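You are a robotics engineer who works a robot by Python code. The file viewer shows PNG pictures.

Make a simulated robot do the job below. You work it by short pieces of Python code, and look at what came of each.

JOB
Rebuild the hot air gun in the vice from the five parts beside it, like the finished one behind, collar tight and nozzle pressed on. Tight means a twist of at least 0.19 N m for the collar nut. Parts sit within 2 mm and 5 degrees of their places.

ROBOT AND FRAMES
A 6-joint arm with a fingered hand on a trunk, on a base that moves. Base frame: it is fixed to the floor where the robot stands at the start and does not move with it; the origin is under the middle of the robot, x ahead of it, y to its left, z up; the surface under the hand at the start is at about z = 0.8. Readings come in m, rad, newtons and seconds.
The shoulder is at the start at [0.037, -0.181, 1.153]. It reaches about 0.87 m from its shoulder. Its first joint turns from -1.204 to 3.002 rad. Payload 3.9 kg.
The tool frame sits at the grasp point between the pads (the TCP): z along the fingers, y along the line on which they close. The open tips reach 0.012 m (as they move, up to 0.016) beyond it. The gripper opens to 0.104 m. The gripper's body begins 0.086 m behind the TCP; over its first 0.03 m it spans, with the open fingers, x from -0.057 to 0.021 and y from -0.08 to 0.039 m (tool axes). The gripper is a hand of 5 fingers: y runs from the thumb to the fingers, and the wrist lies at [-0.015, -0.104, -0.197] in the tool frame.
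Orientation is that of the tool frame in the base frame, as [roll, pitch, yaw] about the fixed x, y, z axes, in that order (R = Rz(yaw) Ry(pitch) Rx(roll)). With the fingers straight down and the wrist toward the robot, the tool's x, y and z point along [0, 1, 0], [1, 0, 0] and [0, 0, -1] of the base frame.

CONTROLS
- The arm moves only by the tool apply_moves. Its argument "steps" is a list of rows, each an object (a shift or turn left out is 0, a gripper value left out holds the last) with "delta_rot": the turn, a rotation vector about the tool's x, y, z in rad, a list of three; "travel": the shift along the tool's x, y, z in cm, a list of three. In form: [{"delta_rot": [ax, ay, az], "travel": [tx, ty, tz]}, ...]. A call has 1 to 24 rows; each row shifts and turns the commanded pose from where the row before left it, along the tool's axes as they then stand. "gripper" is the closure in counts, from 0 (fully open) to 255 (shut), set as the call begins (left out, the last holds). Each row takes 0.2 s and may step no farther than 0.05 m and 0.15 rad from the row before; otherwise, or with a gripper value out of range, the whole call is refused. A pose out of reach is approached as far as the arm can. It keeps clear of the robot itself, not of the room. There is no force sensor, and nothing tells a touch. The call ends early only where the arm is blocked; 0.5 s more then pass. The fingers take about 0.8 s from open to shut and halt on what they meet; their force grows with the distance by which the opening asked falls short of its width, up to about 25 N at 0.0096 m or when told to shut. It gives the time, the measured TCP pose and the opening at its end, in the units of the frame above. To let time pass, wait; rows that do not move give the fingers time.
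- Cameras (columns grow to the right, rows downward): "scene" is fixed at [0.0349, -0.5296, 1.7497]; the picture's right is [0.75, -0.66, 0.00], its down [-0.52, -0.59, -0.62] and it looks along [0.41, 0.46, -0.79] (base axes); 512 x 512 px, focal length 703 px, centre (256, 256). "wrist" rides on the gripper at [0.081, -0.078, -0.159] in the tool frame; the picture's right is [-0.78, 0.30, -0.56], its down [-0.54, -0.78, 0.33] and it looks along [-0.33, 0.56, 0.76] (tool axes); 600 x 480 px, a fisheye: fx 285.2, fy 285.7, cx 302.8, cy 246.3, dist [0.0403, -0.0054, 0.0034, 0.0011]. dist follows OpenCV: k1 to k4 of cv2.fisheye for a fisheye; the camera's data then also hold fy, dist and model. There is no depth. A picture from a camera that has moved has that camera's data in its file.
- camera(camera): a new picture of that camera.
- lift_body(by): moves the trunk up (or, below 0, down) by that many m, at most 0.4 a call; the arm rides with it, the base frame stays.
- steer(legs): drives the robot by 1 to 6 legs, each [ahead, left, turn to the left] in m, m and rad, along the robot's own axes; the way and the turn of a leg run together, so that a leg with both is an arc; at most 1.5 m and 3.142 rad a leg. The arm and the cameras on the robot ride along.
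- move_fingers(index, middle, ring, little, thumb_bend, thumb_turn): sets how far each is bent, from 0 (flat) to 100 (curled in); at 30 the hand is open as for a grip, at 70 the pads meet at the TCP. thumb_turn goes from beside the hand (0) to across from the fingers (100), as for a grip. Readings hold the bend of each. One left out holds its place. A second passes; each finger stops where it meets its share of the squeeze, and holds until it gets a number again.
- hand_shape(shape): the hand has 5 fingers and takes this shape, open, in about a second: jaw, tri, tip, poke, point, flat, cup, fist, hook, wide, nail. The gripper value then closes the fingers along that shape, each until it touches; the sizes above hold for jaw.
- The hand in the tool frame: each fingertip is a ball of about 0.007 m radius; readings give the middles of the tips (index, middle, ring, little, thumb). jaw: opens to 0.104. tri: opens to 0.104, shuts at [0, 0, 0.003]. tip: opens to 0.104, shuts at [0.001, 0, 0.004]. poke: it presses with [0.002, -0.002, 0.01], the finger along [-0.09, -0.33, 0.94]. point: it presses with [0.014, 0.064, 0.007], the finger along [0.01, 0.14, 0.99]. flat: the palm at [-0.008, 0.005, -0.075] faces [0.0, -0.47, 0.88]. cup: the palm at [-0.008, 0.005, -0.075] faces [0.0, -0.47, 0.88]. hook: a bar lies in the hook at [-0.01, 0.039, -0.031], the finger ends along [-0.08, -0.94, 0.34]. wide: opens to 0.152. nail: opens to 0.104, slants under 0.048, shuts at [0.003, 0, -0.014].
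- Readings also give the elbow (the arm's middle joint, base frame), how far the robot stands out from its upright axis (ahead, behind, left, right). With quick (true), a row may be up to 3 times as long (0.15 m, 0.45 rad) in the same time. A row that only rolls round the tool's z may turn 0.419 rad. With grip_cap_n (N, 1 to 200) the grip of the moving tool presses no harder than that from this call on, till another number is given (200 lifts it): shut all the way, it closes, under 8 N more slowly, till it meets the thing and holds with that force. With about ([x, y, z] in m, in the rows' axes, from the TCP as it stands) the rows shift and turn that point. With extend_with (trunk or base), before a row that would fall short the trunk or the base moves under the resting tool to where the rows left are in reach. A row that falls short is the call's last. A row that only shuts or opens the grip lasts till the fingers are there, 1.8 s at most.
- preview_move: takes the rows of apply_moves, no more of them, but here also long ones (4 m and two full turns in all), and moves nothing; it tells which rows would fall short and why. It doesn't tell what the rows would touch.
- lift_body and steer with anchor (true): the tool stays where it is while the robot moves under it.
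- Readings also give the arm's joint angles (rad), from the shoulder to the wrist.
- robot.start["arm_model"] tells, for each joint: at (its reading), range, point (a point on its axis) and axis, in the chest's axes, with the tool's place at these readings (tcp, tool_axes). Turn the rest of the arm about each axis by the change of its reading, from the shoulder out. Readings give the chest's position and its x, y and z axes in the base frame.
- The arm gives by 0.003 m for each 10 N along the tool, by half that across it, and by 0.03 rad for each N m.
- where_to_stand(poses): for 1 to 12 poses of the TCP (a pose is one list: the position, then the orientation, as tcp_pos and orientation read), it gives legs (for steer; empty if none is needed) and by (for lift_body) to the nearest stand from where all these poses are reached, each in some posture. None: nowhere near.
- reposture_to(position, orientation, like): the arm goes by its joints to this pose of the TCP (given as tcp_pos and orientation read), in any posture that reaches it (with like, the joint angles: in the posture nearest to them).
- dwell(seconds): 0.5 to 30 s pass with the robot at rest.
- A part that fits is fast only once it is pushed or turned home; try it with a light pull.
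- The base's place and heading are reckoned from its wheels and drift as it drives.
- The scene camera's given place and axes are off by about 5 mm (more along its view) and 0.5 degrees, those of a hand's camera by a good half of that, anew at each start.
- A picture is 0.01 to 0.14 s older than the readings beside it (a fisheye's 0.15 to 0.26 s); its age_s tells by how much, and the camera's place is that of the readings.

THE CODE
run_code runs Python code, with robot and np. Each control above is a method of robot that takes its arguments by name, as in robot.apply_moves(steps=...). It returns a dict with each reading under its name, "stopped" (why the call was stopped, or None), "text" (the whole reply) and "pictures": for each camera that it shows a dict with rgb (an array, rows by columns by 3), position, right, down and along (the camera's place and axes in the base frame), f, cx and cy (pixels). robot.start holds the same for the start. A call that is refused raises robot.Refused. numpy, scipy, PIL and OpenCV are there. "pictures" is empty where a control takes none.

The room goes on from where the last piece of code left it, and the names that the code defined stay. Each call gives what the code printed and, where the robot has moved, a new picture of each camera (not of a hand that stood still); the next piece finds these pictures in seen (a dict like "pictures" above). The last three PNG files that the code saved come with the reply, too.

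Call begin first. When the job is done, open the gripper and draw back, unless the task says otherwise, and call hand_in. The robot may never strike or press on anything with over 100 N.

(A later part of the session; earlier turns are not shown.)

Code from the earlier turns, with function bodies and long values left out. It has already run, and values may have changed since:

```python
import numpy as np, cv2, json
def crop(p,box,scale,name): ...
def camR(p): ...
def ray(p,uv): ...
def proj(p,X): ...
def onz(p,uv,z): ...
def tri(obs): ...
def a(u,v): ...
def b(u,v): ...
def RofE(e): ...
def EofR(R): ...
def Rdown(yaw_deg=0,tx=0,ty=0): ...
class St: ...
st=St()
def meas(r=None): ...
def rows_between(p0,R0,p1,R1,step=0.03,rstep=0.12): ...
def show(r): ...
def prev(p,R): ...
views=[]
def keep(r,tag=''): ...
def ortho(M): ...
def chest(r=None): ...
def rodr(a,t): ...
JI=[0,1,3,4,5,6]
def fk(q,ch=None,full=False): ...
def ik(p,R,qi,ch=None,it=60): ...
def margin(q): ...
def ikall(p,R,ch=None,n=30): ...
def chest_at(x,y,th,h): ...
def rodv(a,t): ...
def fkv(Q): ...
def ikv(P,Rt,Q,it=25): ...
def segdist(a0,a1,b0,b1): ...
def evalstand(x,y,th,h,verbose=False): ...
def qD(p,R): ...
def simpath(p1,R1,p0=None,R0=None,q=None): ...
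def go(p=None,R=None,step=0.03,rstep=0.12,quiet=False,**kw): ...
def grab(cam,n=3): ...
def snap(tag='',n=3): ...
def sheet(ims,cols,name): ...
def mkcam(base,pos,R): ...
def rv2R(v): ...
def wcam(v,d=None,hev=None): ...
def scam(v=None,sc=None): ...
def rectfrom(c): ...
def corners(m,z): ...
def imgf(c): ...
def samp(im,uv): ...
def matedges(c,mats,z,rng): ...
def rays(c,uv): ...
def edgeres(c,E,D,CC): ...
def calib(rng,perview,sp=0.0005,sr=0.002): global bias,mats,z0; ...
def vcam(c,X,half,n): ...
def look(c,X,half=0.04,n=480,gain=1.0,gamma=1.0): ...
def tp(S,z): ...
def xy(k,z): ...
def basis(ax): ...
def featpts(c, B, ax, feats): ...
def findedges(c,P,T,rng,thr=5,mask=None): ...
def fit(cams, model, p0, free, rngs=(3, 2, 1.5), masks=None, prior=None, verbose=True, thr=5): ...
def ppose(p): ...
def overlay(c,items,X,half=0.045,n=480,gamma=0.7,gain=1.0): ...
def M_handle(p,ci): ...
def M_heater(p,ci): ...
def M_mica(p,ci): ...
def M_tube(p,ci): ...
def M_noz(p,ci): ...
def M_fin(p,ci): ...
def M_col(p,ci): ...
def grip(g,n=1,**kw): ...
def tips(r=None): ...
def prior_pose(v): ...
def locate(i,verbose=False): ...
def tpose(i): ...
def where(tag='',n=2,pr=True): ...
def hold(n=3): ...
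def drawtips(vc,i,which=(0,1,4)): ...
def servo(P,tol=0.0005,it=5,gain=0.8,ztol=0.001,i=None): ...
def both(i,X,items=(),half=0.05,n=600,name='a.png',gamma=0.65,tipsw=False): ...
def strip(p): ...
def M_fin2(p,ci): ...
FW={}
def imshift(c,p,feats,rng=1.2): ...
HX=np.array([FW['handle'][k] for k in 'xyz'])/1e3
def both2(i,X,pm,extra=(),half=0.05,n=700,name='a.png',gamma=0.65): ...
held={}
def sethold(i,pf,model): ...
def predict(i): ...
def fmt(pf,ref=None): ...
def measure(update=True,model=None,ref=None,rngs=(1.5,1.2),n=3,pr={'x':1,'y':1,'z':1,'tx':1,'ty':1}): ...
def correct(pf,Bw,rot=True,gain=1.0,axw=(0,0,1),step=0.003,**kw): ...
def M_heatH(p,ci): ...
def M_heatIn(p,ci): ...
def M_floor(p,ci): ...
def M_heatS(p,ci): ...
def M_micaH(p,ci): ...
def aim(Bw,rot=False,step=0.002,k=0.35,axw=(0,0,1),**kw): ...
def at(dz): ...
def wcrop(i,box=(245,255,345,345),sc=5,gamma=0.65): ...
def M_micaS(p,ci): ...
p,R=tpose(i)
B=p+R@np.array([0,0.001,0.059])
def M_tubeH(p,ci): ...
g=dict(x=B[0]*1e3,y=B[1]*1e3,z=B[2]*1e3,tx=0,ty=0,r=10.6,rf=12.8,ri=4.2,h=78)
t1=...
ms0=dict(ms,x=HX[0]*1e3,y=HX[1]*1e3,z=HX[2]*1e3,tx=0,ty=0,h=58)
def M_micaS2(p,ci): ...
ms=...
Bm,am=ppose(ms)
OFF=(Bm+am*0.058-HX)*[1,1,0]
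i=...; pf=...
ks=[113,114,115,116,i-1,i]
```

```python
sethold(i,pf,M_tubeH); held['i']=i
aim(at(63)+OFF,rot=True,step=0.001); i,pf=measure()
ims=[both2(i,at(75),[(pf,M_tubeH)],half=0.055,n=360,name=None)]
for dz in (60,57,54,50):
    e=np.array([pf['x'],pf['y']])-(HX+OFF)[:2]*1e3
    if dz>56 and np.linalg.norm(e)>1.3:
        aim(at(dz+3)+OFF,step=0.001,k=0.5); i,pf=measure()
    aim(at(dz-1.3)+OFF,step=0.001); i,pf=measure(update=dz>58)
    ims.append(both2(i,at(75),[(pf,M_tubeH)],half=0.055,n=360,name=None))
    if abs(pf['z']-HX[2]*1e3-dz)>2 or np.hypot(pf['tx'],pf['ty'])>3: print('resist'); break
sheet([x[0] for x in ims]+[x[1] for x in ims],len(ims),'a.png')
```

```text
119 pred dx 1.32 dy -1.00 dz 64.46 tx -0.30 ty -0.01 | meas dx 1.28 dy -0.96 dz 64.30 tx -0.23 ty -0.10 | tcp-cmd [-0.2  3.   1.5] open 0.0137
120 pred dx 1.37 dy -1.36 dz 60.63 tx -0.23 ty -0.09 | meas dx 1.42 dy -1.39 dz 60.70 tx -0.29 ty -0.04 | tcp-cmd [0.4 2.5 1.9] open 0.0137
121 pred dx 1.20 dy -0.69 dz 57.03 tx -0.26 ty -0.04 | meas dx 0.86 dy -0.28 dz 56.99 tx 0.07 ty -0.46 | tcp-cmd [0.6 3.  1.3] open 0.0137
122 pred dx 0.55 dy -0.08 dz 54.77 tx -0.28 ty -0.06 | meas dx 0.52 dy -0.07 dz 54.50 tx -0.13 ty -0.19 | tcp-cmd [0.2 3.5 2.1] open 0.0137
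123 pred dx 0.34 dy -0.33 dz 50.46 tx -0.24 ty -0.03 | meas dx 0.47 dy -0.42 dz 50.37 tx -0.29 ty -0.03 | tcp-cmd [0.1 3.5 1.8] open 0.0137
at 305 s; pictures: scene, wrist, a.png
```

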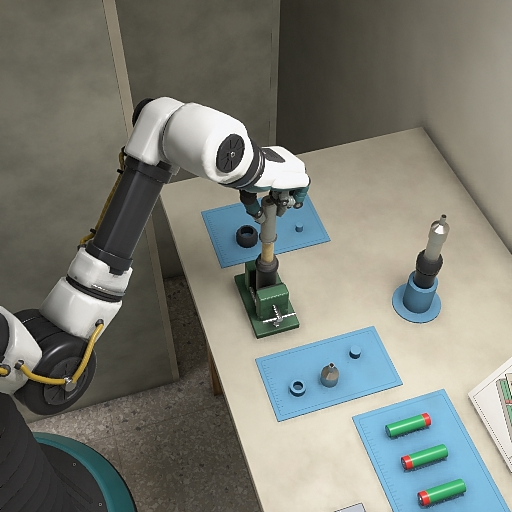

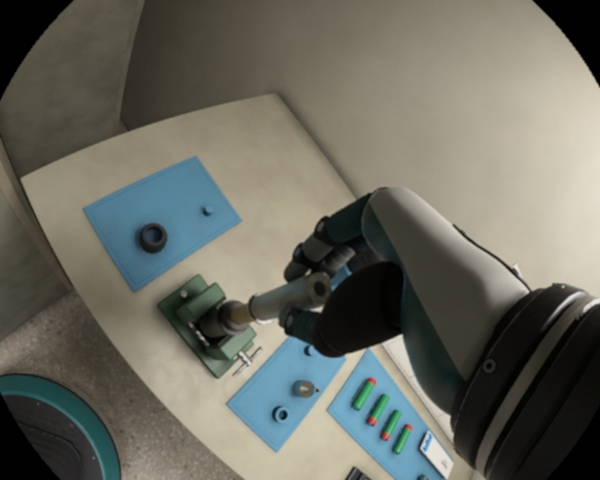

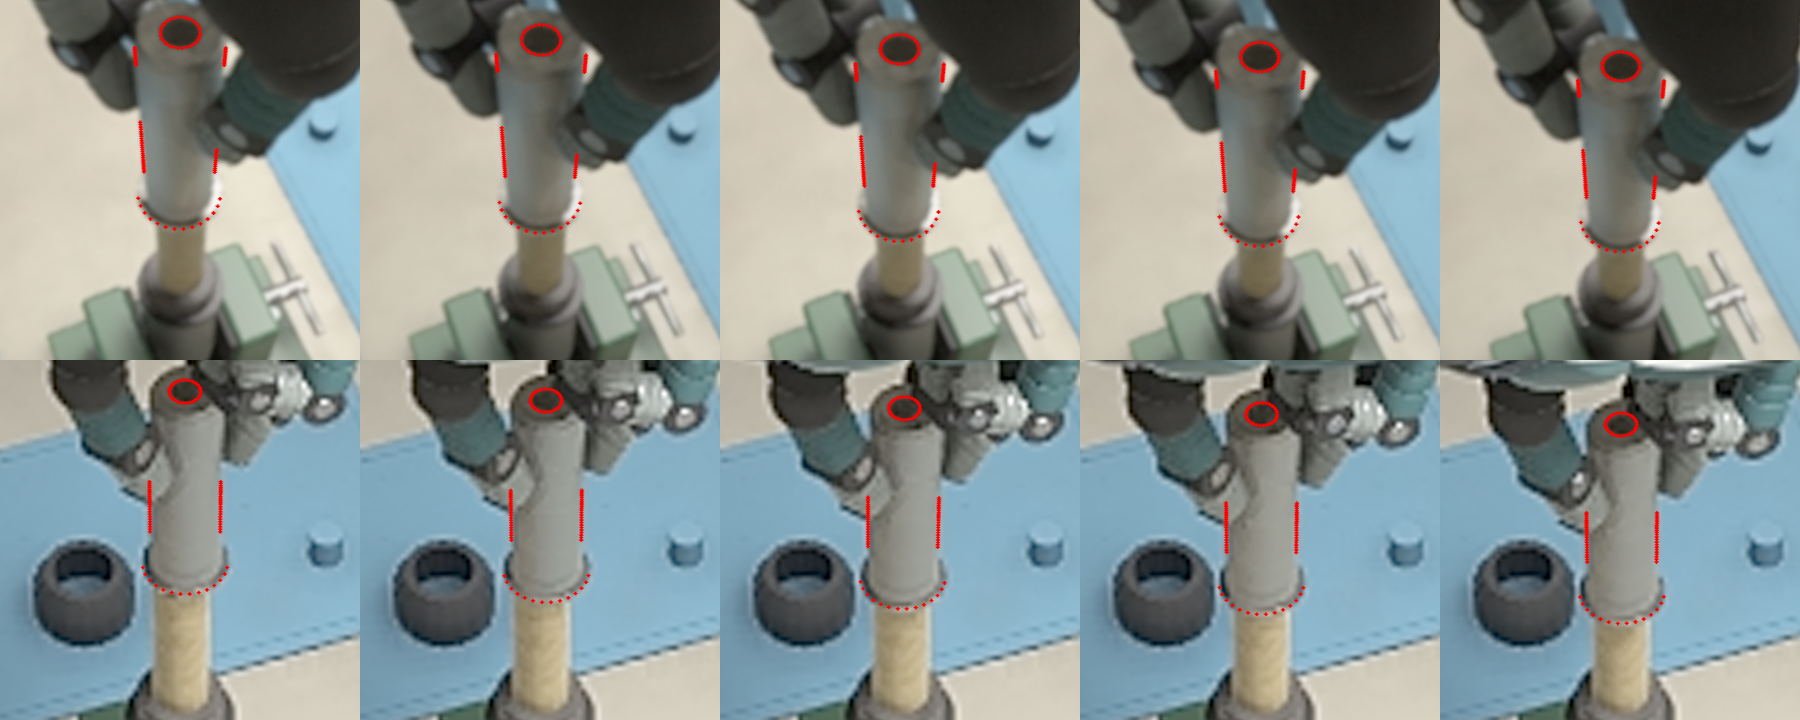

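```python
ims=[]
for dz in (41,30,18,8,3,0):
    aim(at(dz-1.7)+OFF*dz/58,step=0.002 if dz>5 else 0.001); i,pf=measure(update=False)
    ims.append(both2(i,at(35),[(pf,M_tubeH)],half=0.055,n=300,name=None))
    if abs(pf['z']-HX[2]*1e3-dz)>2 or np.hypot(pf['tx'],pf['ty'])>3: print('resist'); break
sheet([x[0] for x in ims]+[x[1] for x in ims],len(ims),'a.png')
both2(i,at(30),[],half=0.05,n=600,name='b.png');
```

```text
124 pred dx 0.09 dy -0.12 dz 40.51 tx -0.24 ty -0.03 | meas dx -0.13 dy 0.08 dz 40.47 tx -0.05 ty -0.21 | tcp-cmd [-0.1  3.6  1.2] open 0.0137
125 pred dx 0.25 dy -0.49 dz 30.53 tx -0.24 ty -0.05 | meas dx -0.45 dy 0.47 dz 30.55 tx 0.55 ty -0.52 | tcp-cmd [0.1 3.3 2.2] open 0.0142
126 pred dx 0.38 dy -1.01 dz 18.37 tx -0.19 ty -0.07 | meas dx -0.53 dy 0.32 dz 18.76 tx 1.01 ty -0.89 | tcp-cmd [0.4 2.5 2.1] open 0.0143
127 pred dx -0.21 dy -0.33 dz 8.49 tx -0.15 ty -0.09 | meas dx -1.21 dy 0.52 dz 7.63 tx 1.33 ty -1.38 | tcp-cmd [-0.1  2.8  2.2] open 0.0143
128 pred dx 1.30 dy -0.06 dz 3.61 tx -0.15 ty -0.07 | meas dx 0.00 dy 0.89 dz 3.11 tx 1.44 ty -1.33 | tcp-cmd [1.4 3.  2.3] open 0.0143
129 pred dx -0.11 dy -0.15 dz 1.13 tx -0.18 ty -0.09 | meas dx -0.92 dy 0.82 dz 0.57 tx 1.03 ty -1.44 | tcp-cmd [0.4 2.8 2.8] open 0.014
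at 318 s; pictures: scene, wrist, a.png, b.png
```

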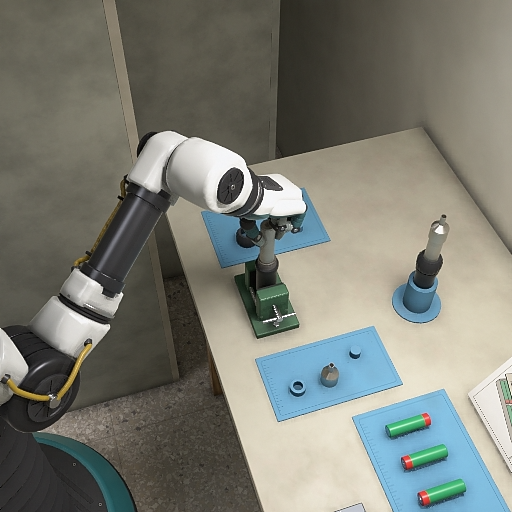

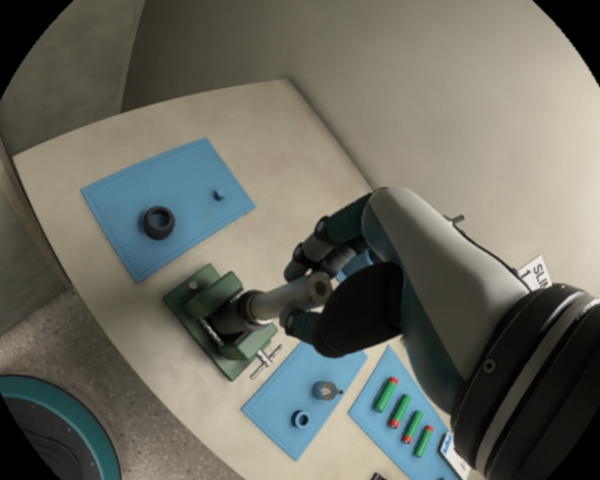

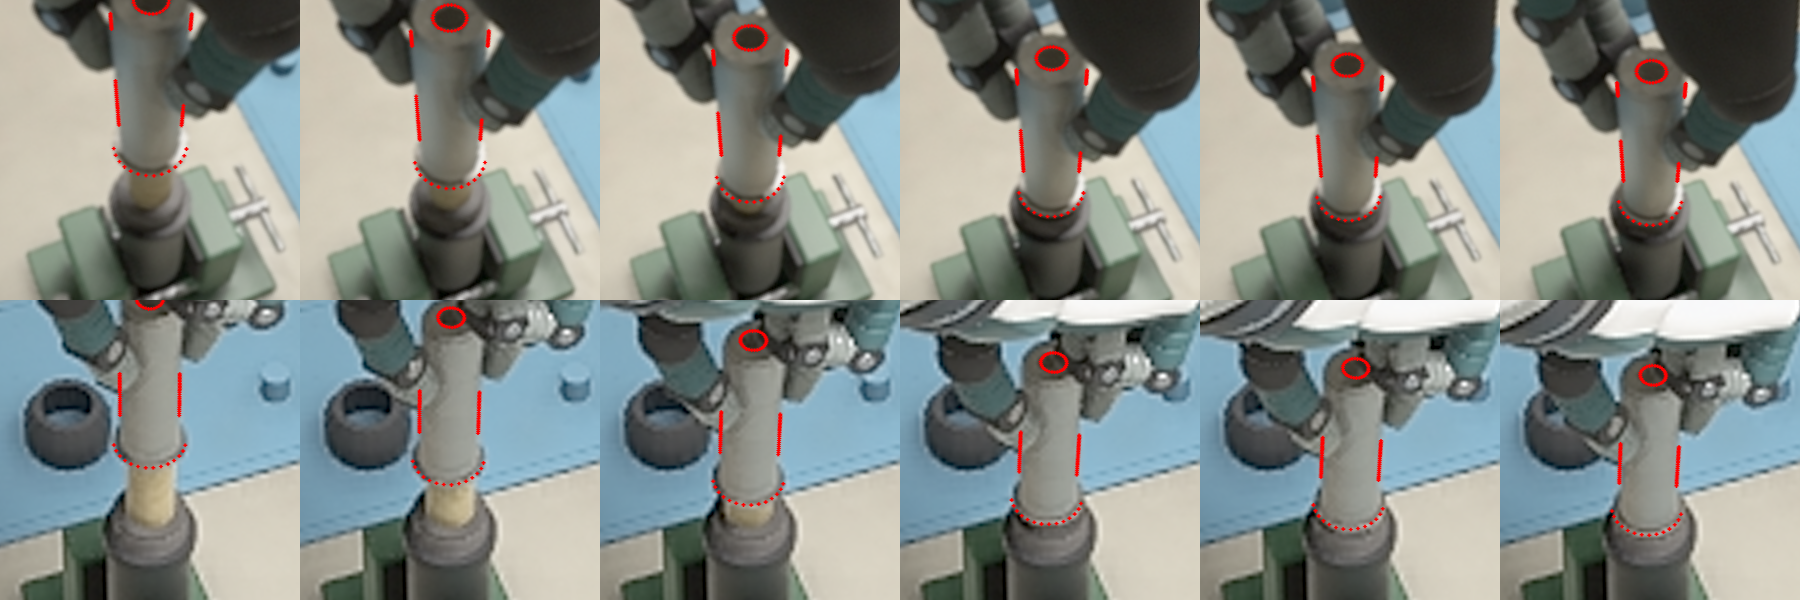

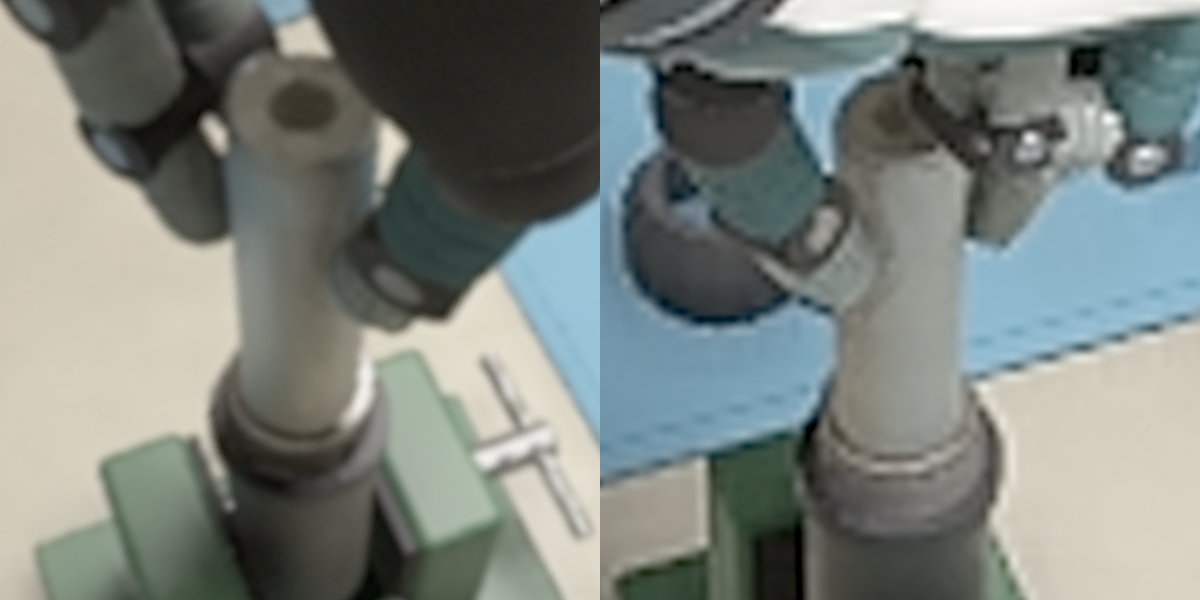

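```python
sethold(i,pf,M_tubeH); held['i']=i
aim(at(2-2),rot=True,step=0.001); i,pf=measure()
aim(at(-2.5),step=0.001); i,pf=measure(update=False)
go(st.p+[0,0,-0.0015],step=0.001,quiet=True); i,pf=measure(update=False)
both2(i,at(30),[(pf,M_tubeH)],half=0.05,n=600);
```

```text
130 pred dx 1.15 dy -1.02 dz 2.15 tx 0.19 ty 0.12 | meas dx 0.44 dy -0.15 dz 2.24 tx 0.78 ty -0.74 | tcp-cmd [1.8 2.  2.1] open 0.014
131 pred dx -0.28 dy 0.35 dz 0.90 tx 0.70 ty -0.74 | meas dx 0.06 dy 0.01 dz 0.90 tx 0.35 ty -0.31 | tcp-cmd [0.6 3.  3.4] open 0.014
132 pred dx 0.31 dy 0.00 dz 0.12 tx 0.58 ty -0.74 | meas dx 0.19 dy 0.04 dz 1.40 tx 0.48 ty -0.50 | tcp-cmd [1.1 2.6 4.1] open 0.0141
at 322 s; pictures: scene, wrist, a.png
```

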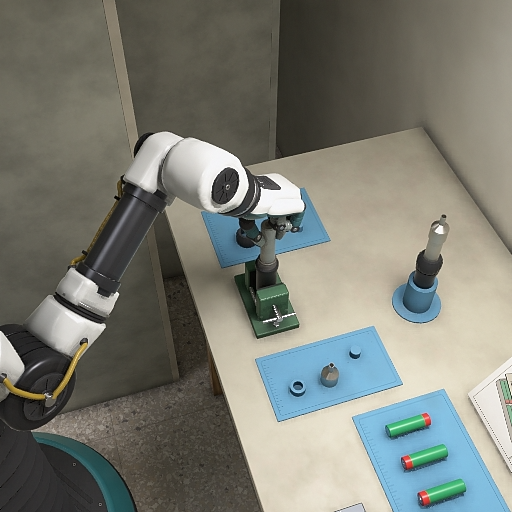

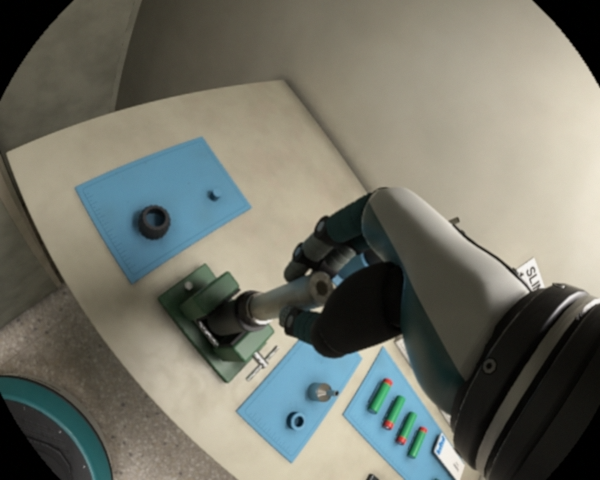

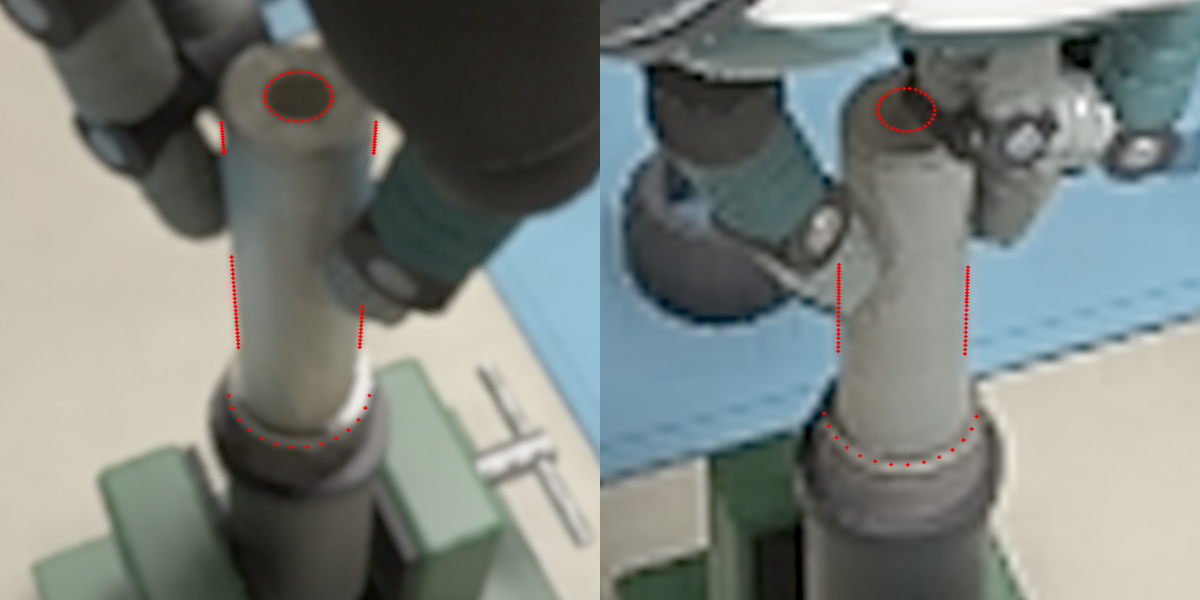

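```python
go(st.p+[0,0,0.0015],step=0.001,quiet=True)
r=grip(178); print(r['opening']); r=grip(135); print(r['opening'])
go(st.p+[0,0,0.06],step=0.008); i1=where(n=3)
go([0.54,0.0,1.05],Rdown(0),step=0.02); i2=where(n=3)
def M_tubeS(p,ci): return [('s',p['r'],14,p['r'],72),('c',p['ri'],p['h'],0,180)]
g=dict(x=HX[0]*1e3,y=HX[1]*1e3,z=HX[2]*1e3,tx=0,ty=0,r=10.65,ri=4.3,h=78)
cs=[wcam(views[i1]),wcam(views[i2]),scam(views[i2])]
ts=fit(cs,M_tubeS,g,['x','y','tx','ty','h','r','ri'],rngs=(2,1.5,1.2),thr=3); print(fmt(ts))
sheet([overlay(c,[(ts,M_tubeS(ts,0))],HX+[0,0,0.035],0.05,560) for c in cs],3,'a.png')
```

```text
0.0307
0.0478
t 326.2 p [ 0.4851 -0.0488  1.0364] err_mm [-0.5971  2.2498  2.8004] rot_err [-0.0039  0.0038  0.0018] open 0.0475 stop None
view 133 true [ 486.38  -48.72 1036.55] -cmd [0.68 2.33 2.95] rot [-2.   2.1  2. ] q [ 0.36   0.161  1.915 -0.007 -1.628  0.182] ch [-0.1006, 0.1331, 1.3466]
t 328.2 p [0.5398 0.0017 1.0499] err_mm [-0.2  1.7 -0.1] rot_err [0.003  0.0006 0.0002] open 0.0475 stop None
view 134 true [ 540.06    2.43 1050.81] -cmd [0.06 2.43 0.81] rot [0.5 0.2 1.9] q [ 0.562  0.033  1.665 -0.091 -1.59   0.166] ch [-0.1003, 0.1342, 1.3469]
x=486.77(0.12) y=-48.76(0.16) tx=-0.16(0.11) ty=-0.12(0.14) h=78.25(0.11) r=10.60(0.04) ri=4.59(0.04) | [(54, 0.14), (54, 0.16), (54, 0.15)]
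dx 0.12 dy -0.49 dz 0.00 tx -0.16 ty -0.12
at 329 s; pictures: scene, wrist, a.png
```

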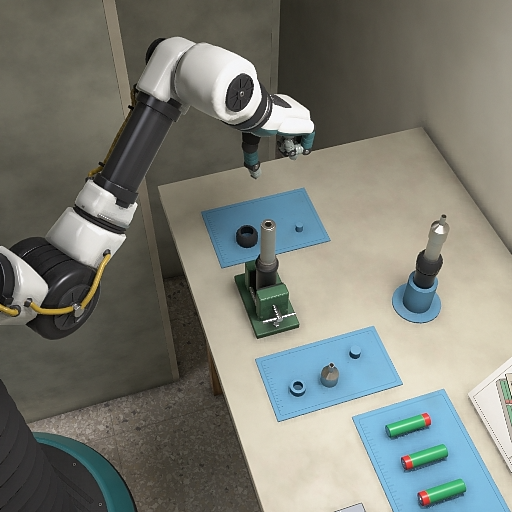

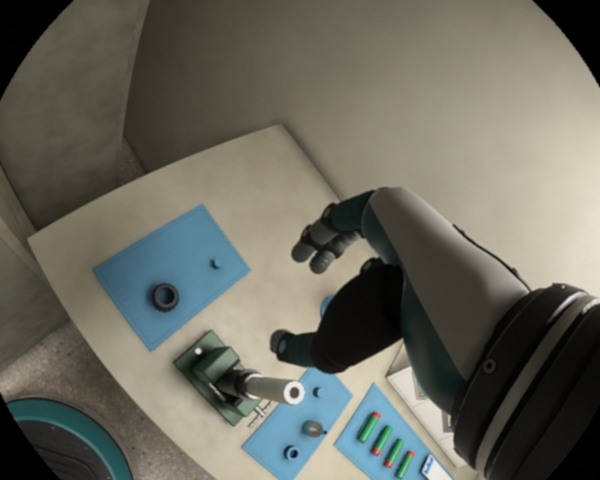

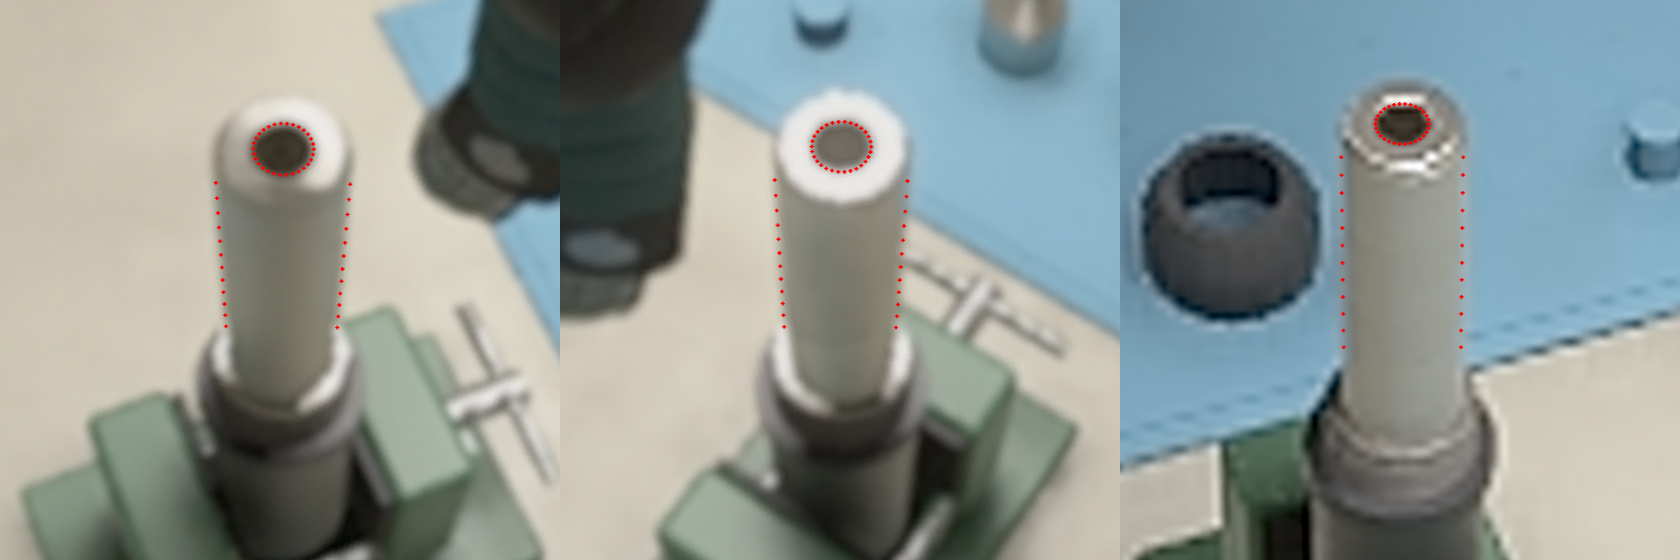

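```python
def ruler(c,X,r,zs,half=0.03,n=600,gamma=0.5):
    vc=look(c,X,half,n,gamma=gamma); im=vc['rgb']
    for z in zs:
        P,T,I=featpts(c,np.r_[X[:2],z/1e3],np.array([0,0,1.]),[('c',r,0,0,36,1)]); uv=proj(vc,P)
        for u,v in uv: cv2.circle(im,(int(u*4),int(v*4)),5,(255,0,0),-1,cv2.LINE_AA,2)
        cv2.putText(im,str(z),(int(uv[-1,0])+6,int(uv[-1,1])+4),cv2.FONT_HERSHEY_SIMPLEX,0.45,(255,255,0),1,cv2.LINE_AA)
    return im
FX=np.array([FW['fin']['x'],FW['fin']['y'],0])/1e3
ims=[look(wcam(views[k]),at(-8),0.03,600,gamma=0.5)['rgb'] for k in (55,58,110)]
ims+=[look(wcam(views[k]),FX+[0,0,0.912],0.03,600,gamma=0.5)['rgb'] for k in (55,110,112)]
sheet(ims,3,'a.png')
ims=[ruler(wcam(views[k]),at(-8),17,[912,908,904,900]) for k in (55,58,110)]+[ruler(wcam(views[k]),FX+[0,0,0.912],18,[920,916,904,900,896]) for k in (55,110,112)]
sheet(ims,3,'b.png')
```

```text
at 329 s; pictures: a.png, b.png
```

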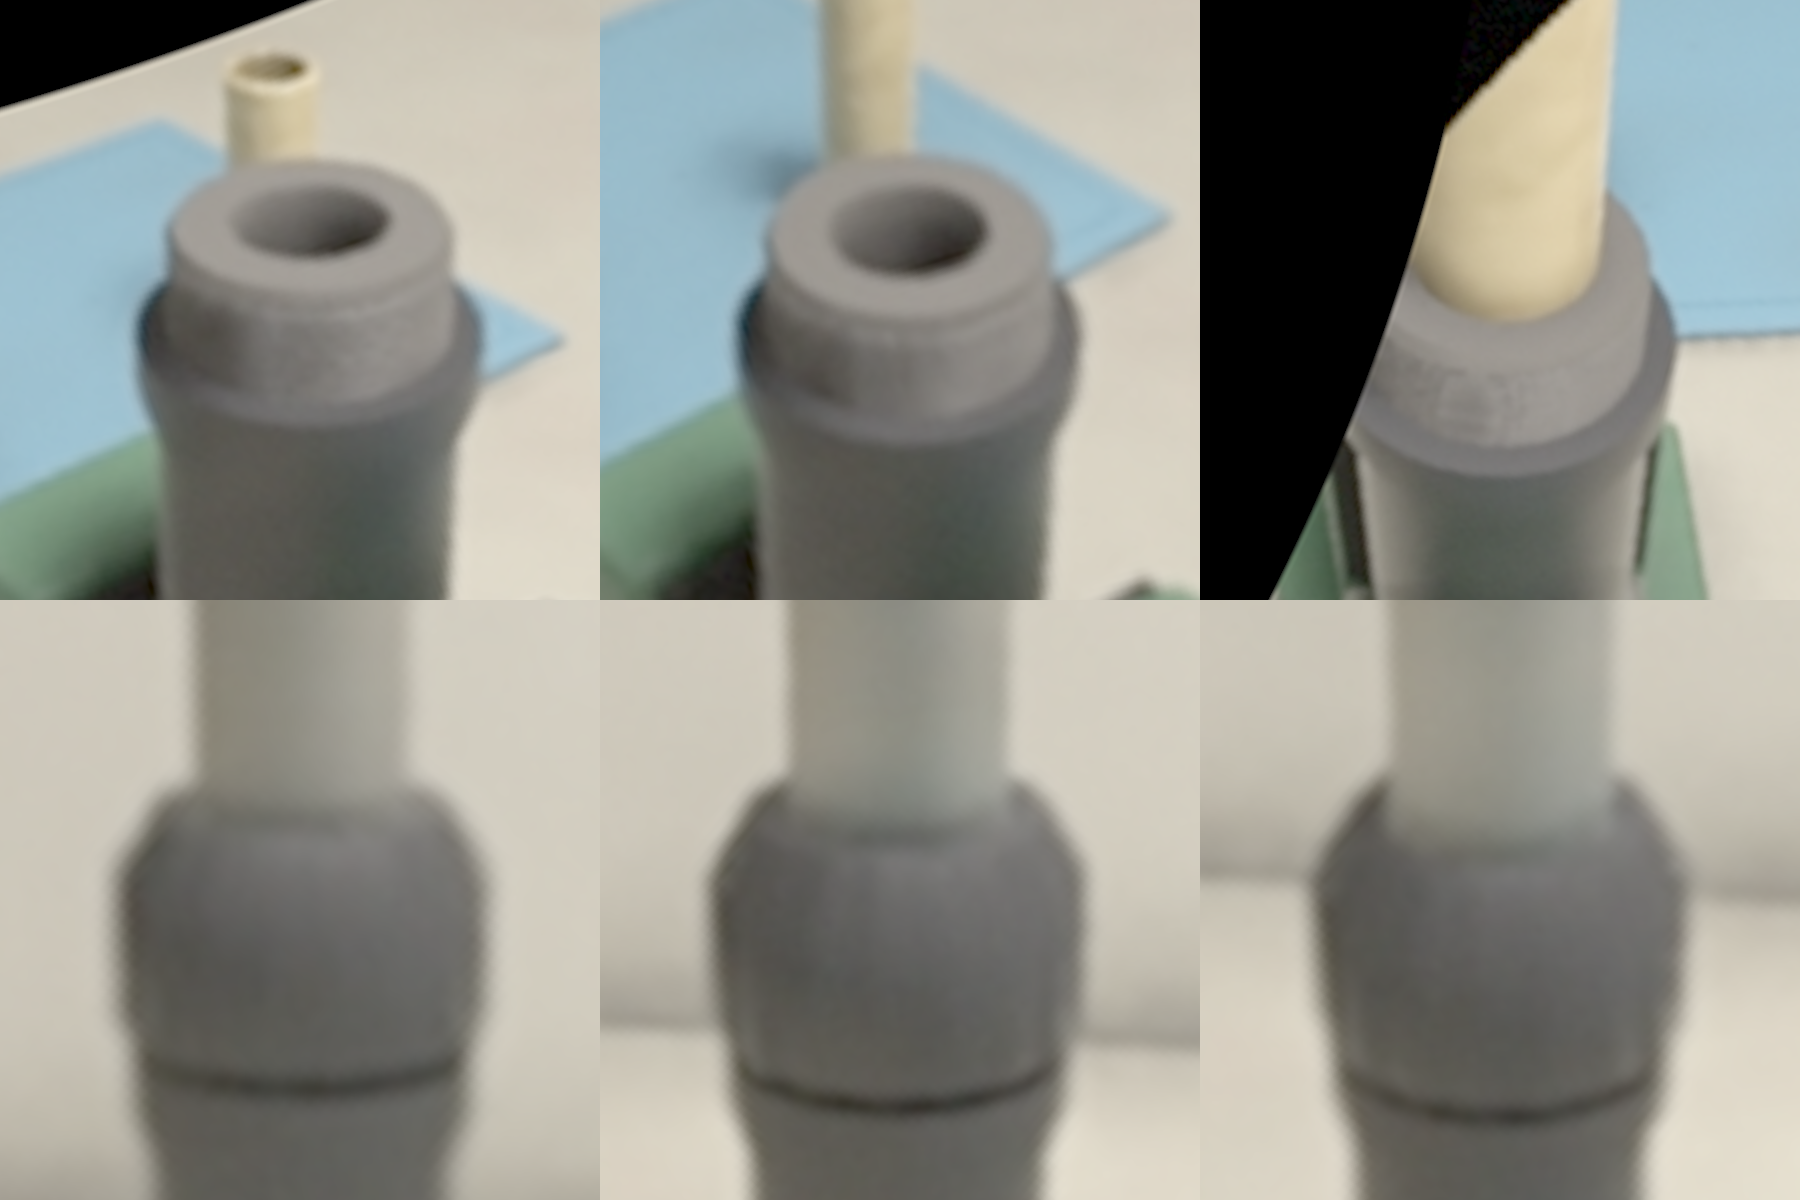

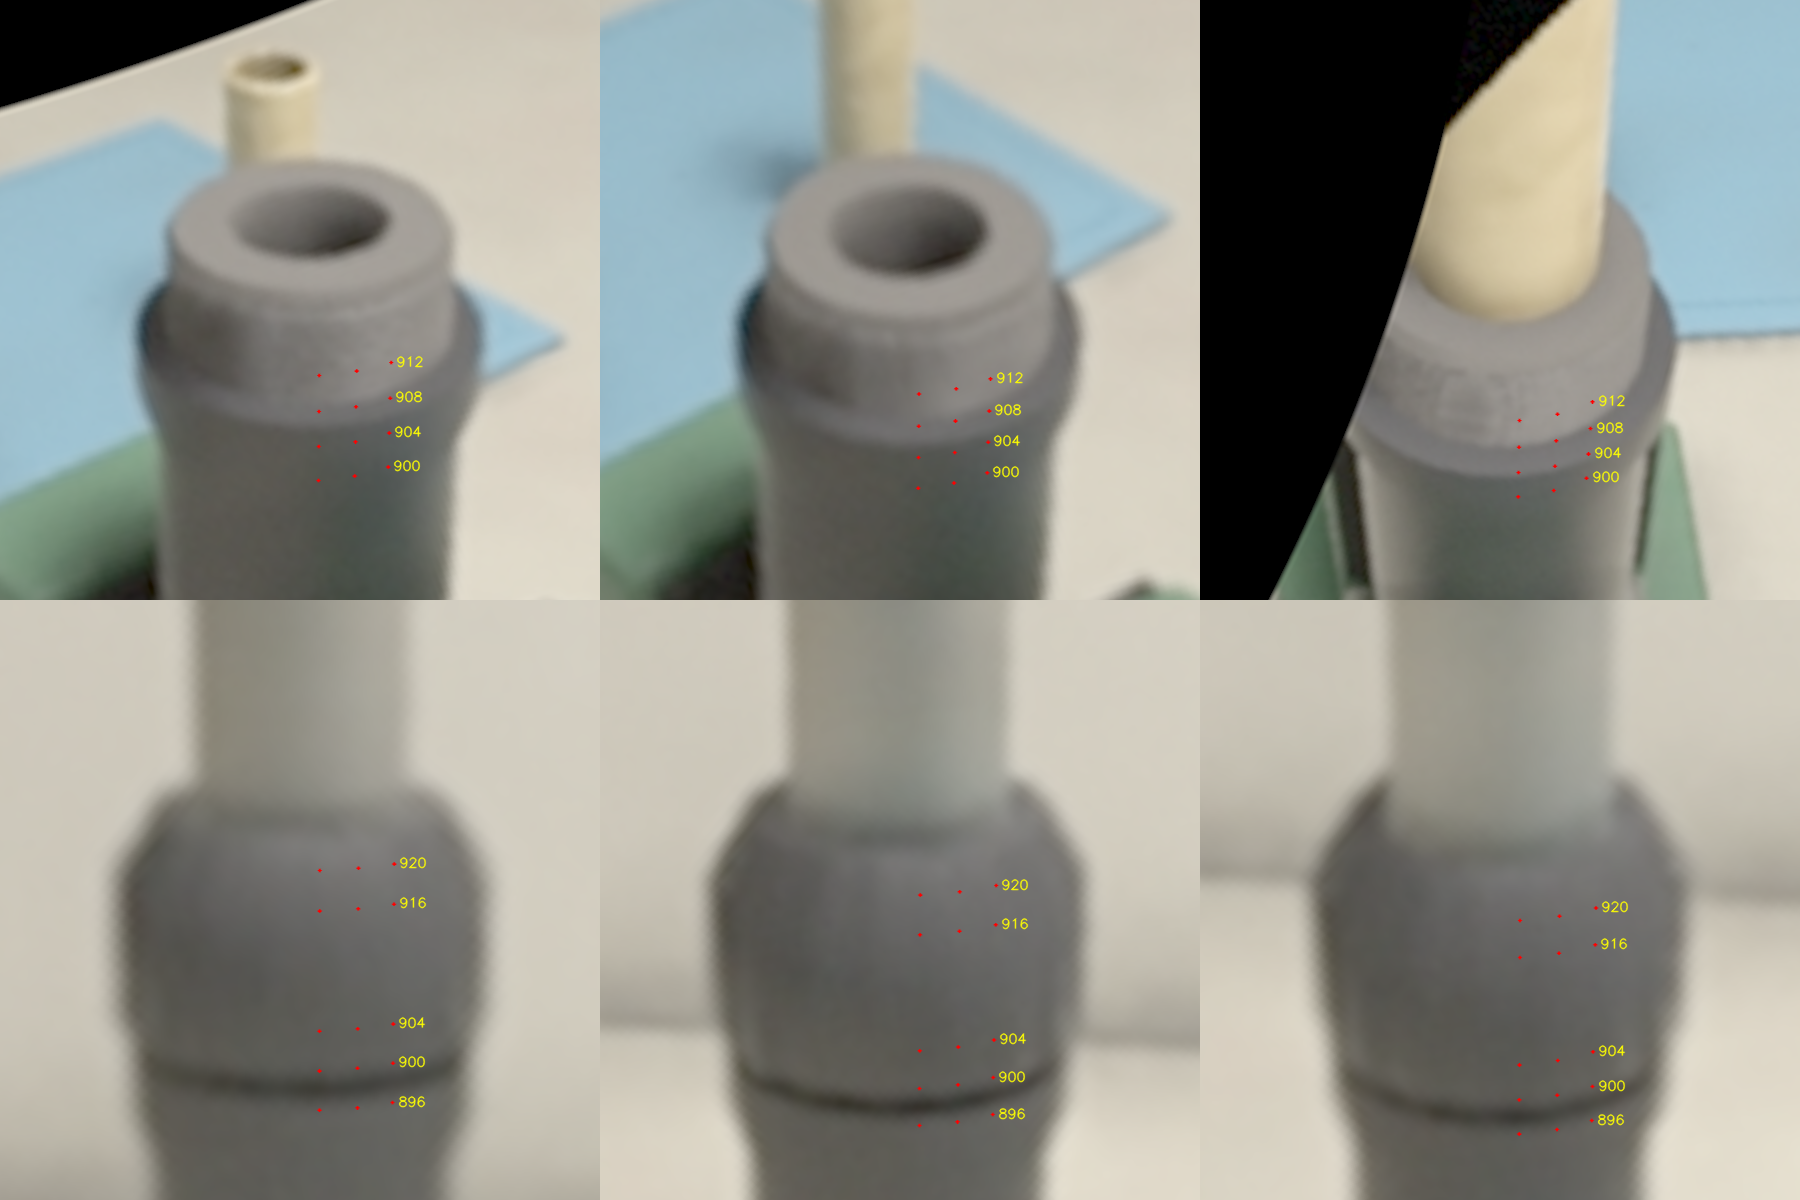

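```python
cpos=np.array([FW['col']['x'],FW['col']['y'],0])/1e3
def segd(a0,a1,b0,b1): return float(segdist(a0[None],a1[None],b0,b1)[0])
for yaw in (-15,-10,0,10,20):
    P=cpos+[0,0,0.8185]; q,mm,em,j=simpath(P,Rdown(yaw)); p,R,pts,axs=fk(q,full=True)
    print(yaw,np.round(q[JI],2),round(mm,2),'fore',round(segd(pts[2],pts[4],at(-50),at(80)),3),'wr',round(segd(pts[4],pts[5],at(-50),at(80)),3),'hand',round(segd(pts[5],p,at(-50),at(80)),3),pts[4])
for yaw in range(-90,91,15):
    q,mm,em,j=simpath(at(10),Rdown(yaw)); print(yaw,np.round(q[JI],2),round(mm,2),round(em,4),round(j,2))
```

```text
-15 [ 0.5  -0.13  0.89 -0.54 -0.87  0.74] 0.27 fore 0.14 wr 0.124 hand 0.123 [0.4446 0.0835 1.0157]
-10 [ 0.49 -0.12  0.93 -0.47 -0.85  0.62] 0.28 fore 0.131 wr 0.117 hand 0.117 [0.4439 0.0744 1.0157]
0 [ 0.47 -0.09  0.98 -0.29 -0.83  0.35] 0.31 fore 0.114 wr 0.105 hand 0.105 [0.4449 0.056  1.0157]
10 [ 0.47 -0.06  1.02 -0.11 -0.84  0.09] 0.34 fore 0.096 wr 0.092 hand 0.092 [0.4491 0.0381 1.0157]
20 [ 0.49 -0.03  1.03  0.08 -0.87 -0.17] 0.37 fore 0.078 wr 0.076 hand 0.081 [0.4564 0.0212 1.0157]
-90 [ 0.57 -0.07  1.11 -0.7  -1.8   1.7 ] 0.21 0.0 0.09
-75 [ 0.48 -0.07  1.26 -0.71 -1.68  1.45] 0.33 0.0 0.09
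-60 [ 0.4  -0.06  1.39 -0.66 -1.56  1.2 ] 0.35 0.0 0.09
-45 [ 0.33 -0.03  1.51 -0.56 -1.46  0.95] 0.37 0.0 0.1
-30 [ 0.28  0.02  1.6  -0.4  -1.38  0.71] 0.42 0.0 0.07
-15 [ 0.24  0.09  1.67 -0.2  -1.33  0.46] 0.45 0.0 0.05
0 [ 0.22  0.17  1.72  0.04 -1.3   0.23] 0.45 0.0 0.05
15 [ 0.22  0.26  1.73  0.28 -1.3  -0.01] 0.45 0.0 0.06
30 [ 0.24  0.34  1.71  0.53 -1.31 -0.26] 0.45 0.0 0.09
45 [ 0.29  0.4   1.64  0.74 -1.36 -0.52] 0.45 0.0 0.11
60 [ 0.37  0.43  1.54  0.9  -1.46 -0.8 ] 0.44 0.0 0.1
75 [ 0.46  0.43  1.4   0.99 -1.59 -1.07] 0.42 0.0 0.1
90 [ 0.58  0.4   1.24  1.   -1.74 -1.35] 0.27 0.0 0.1
at 329 s; pictures: none, as the robot has not moved
```

```python
grip(105)
Rc=Rdown(-10)
go(cpos+[0,0,1.0],Rc,step=0.02); go(cpos+[0,0,0.86],step=0.015); i=servo(cpos+[0,0,0.86],tol=0.0012,it=3,gain=0.6)
go(st.p+[0,0,-0.030],step=0.005); i=servo(cpos+[0,0,0.830],tol=0.001,it=2,gain=0.6)
go(st.p+[0,0,-0.012],step=0.002); i=servo(cpos+[0,0,0.818],tol=0.0006,gain=0.6,it=4); print(tips()[[0,1,4]],st.last['joint angles'])
both(i,cpos+[0,0,0.812],[(FW['col'],M_col(FW['col'],0))],tipsw=True,half=0.05,n=700,gamma=0.55);
```

```text
t 330.8 p [0.5509 0.0731 1.0005] err_mm [1.4833 1.9826 0.5   ] rot_err [0.0021 0.0063 0.0017] open 0.06 stop None
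t 333.6 p [0.5484 0.0732 0.8633] err_mm [-1.0167  2.0826  3.3   ] rot_err [0.0021 0.0063 0.0017] open 0.06 stop None
  servo 135 err [ 0.21 -1.36 -1.29]
  servo 136 err [-0.23  0.17 -1.54]
  servo 137 err [-0.67  0.01 -0.31]
t 337.9 p [0.5491 0.0725 0.8323] err_mm [-0.3014  2.0962  3.9943] rot_err [0.0021 0.0063 0.0017] open 0.06 stop None
  servo 138 err [-1.09 -0.42 -0.57]
  servo 139 err [-1.1  -0.33 -0.55]
t 340.7 p [0.547  0.0721 0.8189] err_mm [-1.7495  1.9466  2.9334] rot_err [0.0021 0.0063 0.0017] open 0.06 stop None
  servo 140 err [ 0.52 -1.32  0.28]
  servo 141 err [0.18 0.33 0.12]
[[ 10.1  37.3   3.9]
 [ -7.7  38.3   3.8]
 [ -0.1 -38.3   3.3]] [0.485, -0.127, 0.0, 0.934, -0.469, -0.866, 0.613]
at 342 s; pictures: scene, wrist, a.png
```

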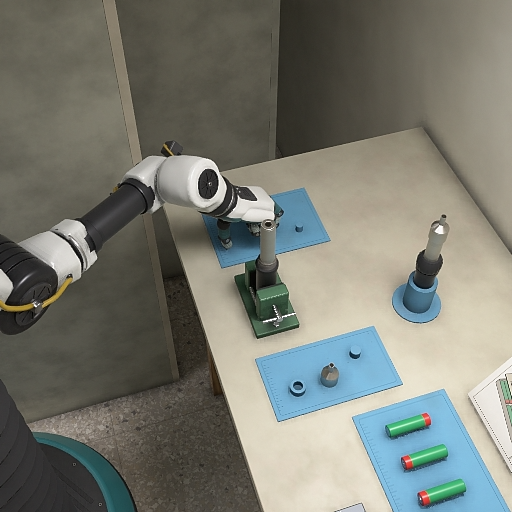

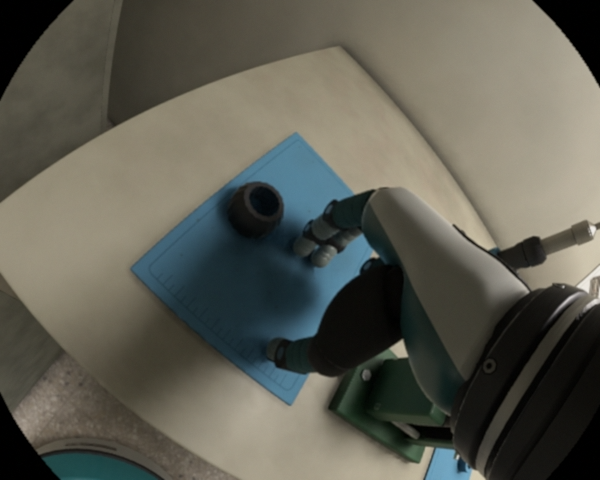

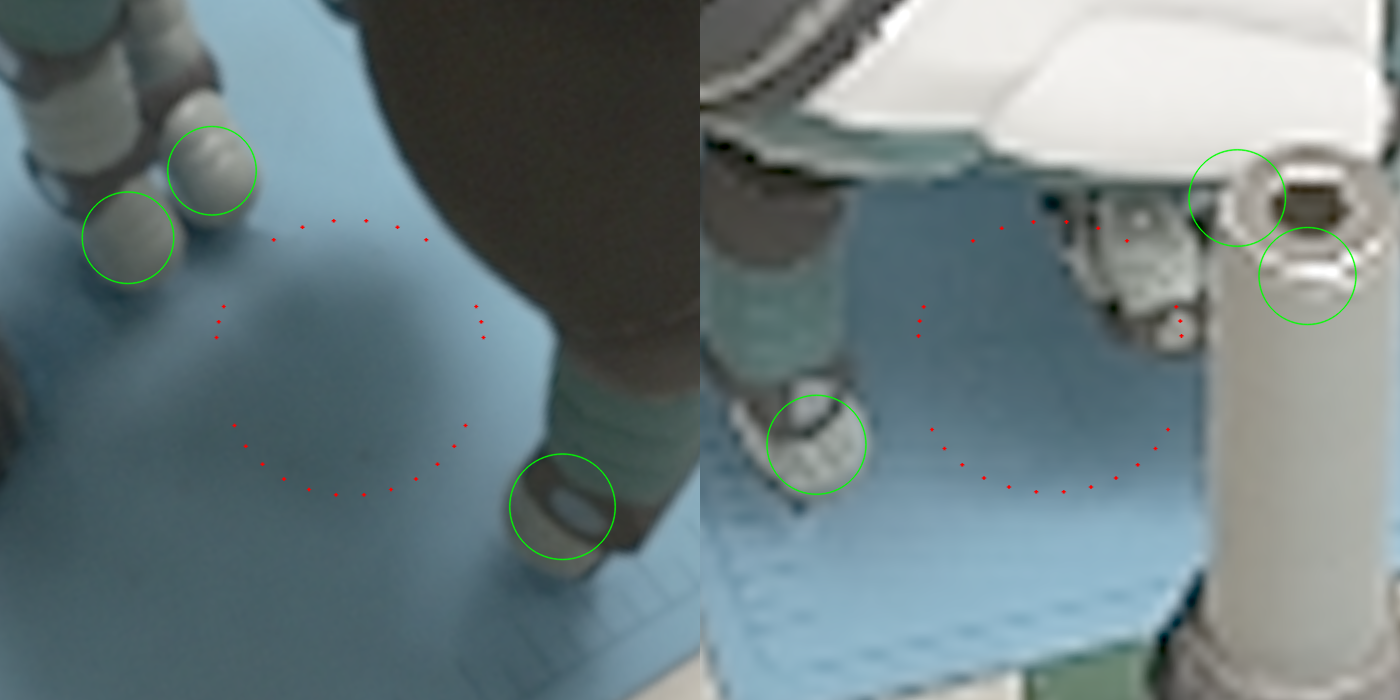

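```python
ks=[134,135,136,137,138,139,140,141]
sheet([views[k]['W']['rgb'][100:420,100:480] for k in ks],4,'a.png')
sheet([cv2.resize(views[k]['S']['rgb'][150:290,170:340],None,fx=2.5,fy=2.5,interpolation=cv2.INTER_CUBIC) for k in ks],4,'b.png')
for k in ks: print(k,views[k]['r']['time'],tpose(k)[0],views[k]['r']['opening'])
```

```text
134 328.7 [0.5401 0.0024 1.0508] 0.0475
135 334.1 [0.5492 0.0725 0.8613] 0.06
136 335.1 [0.5497 0.0709 0.8615] 0.06
137 336.2 [0.5501 0.0711 0.8603] 0.06
138 338.4 [0.5505 0.0715 0.8306] 0.06
139 339.2 [0.5505 0.0715 0.8306] 0.06
140 341.2 [0.5489 0.0724 0.8177] 0.06
141 342.1 [0.5492 0.0708 0.8179] 0.06
at 342 s; pictures: a.png, b.png
```

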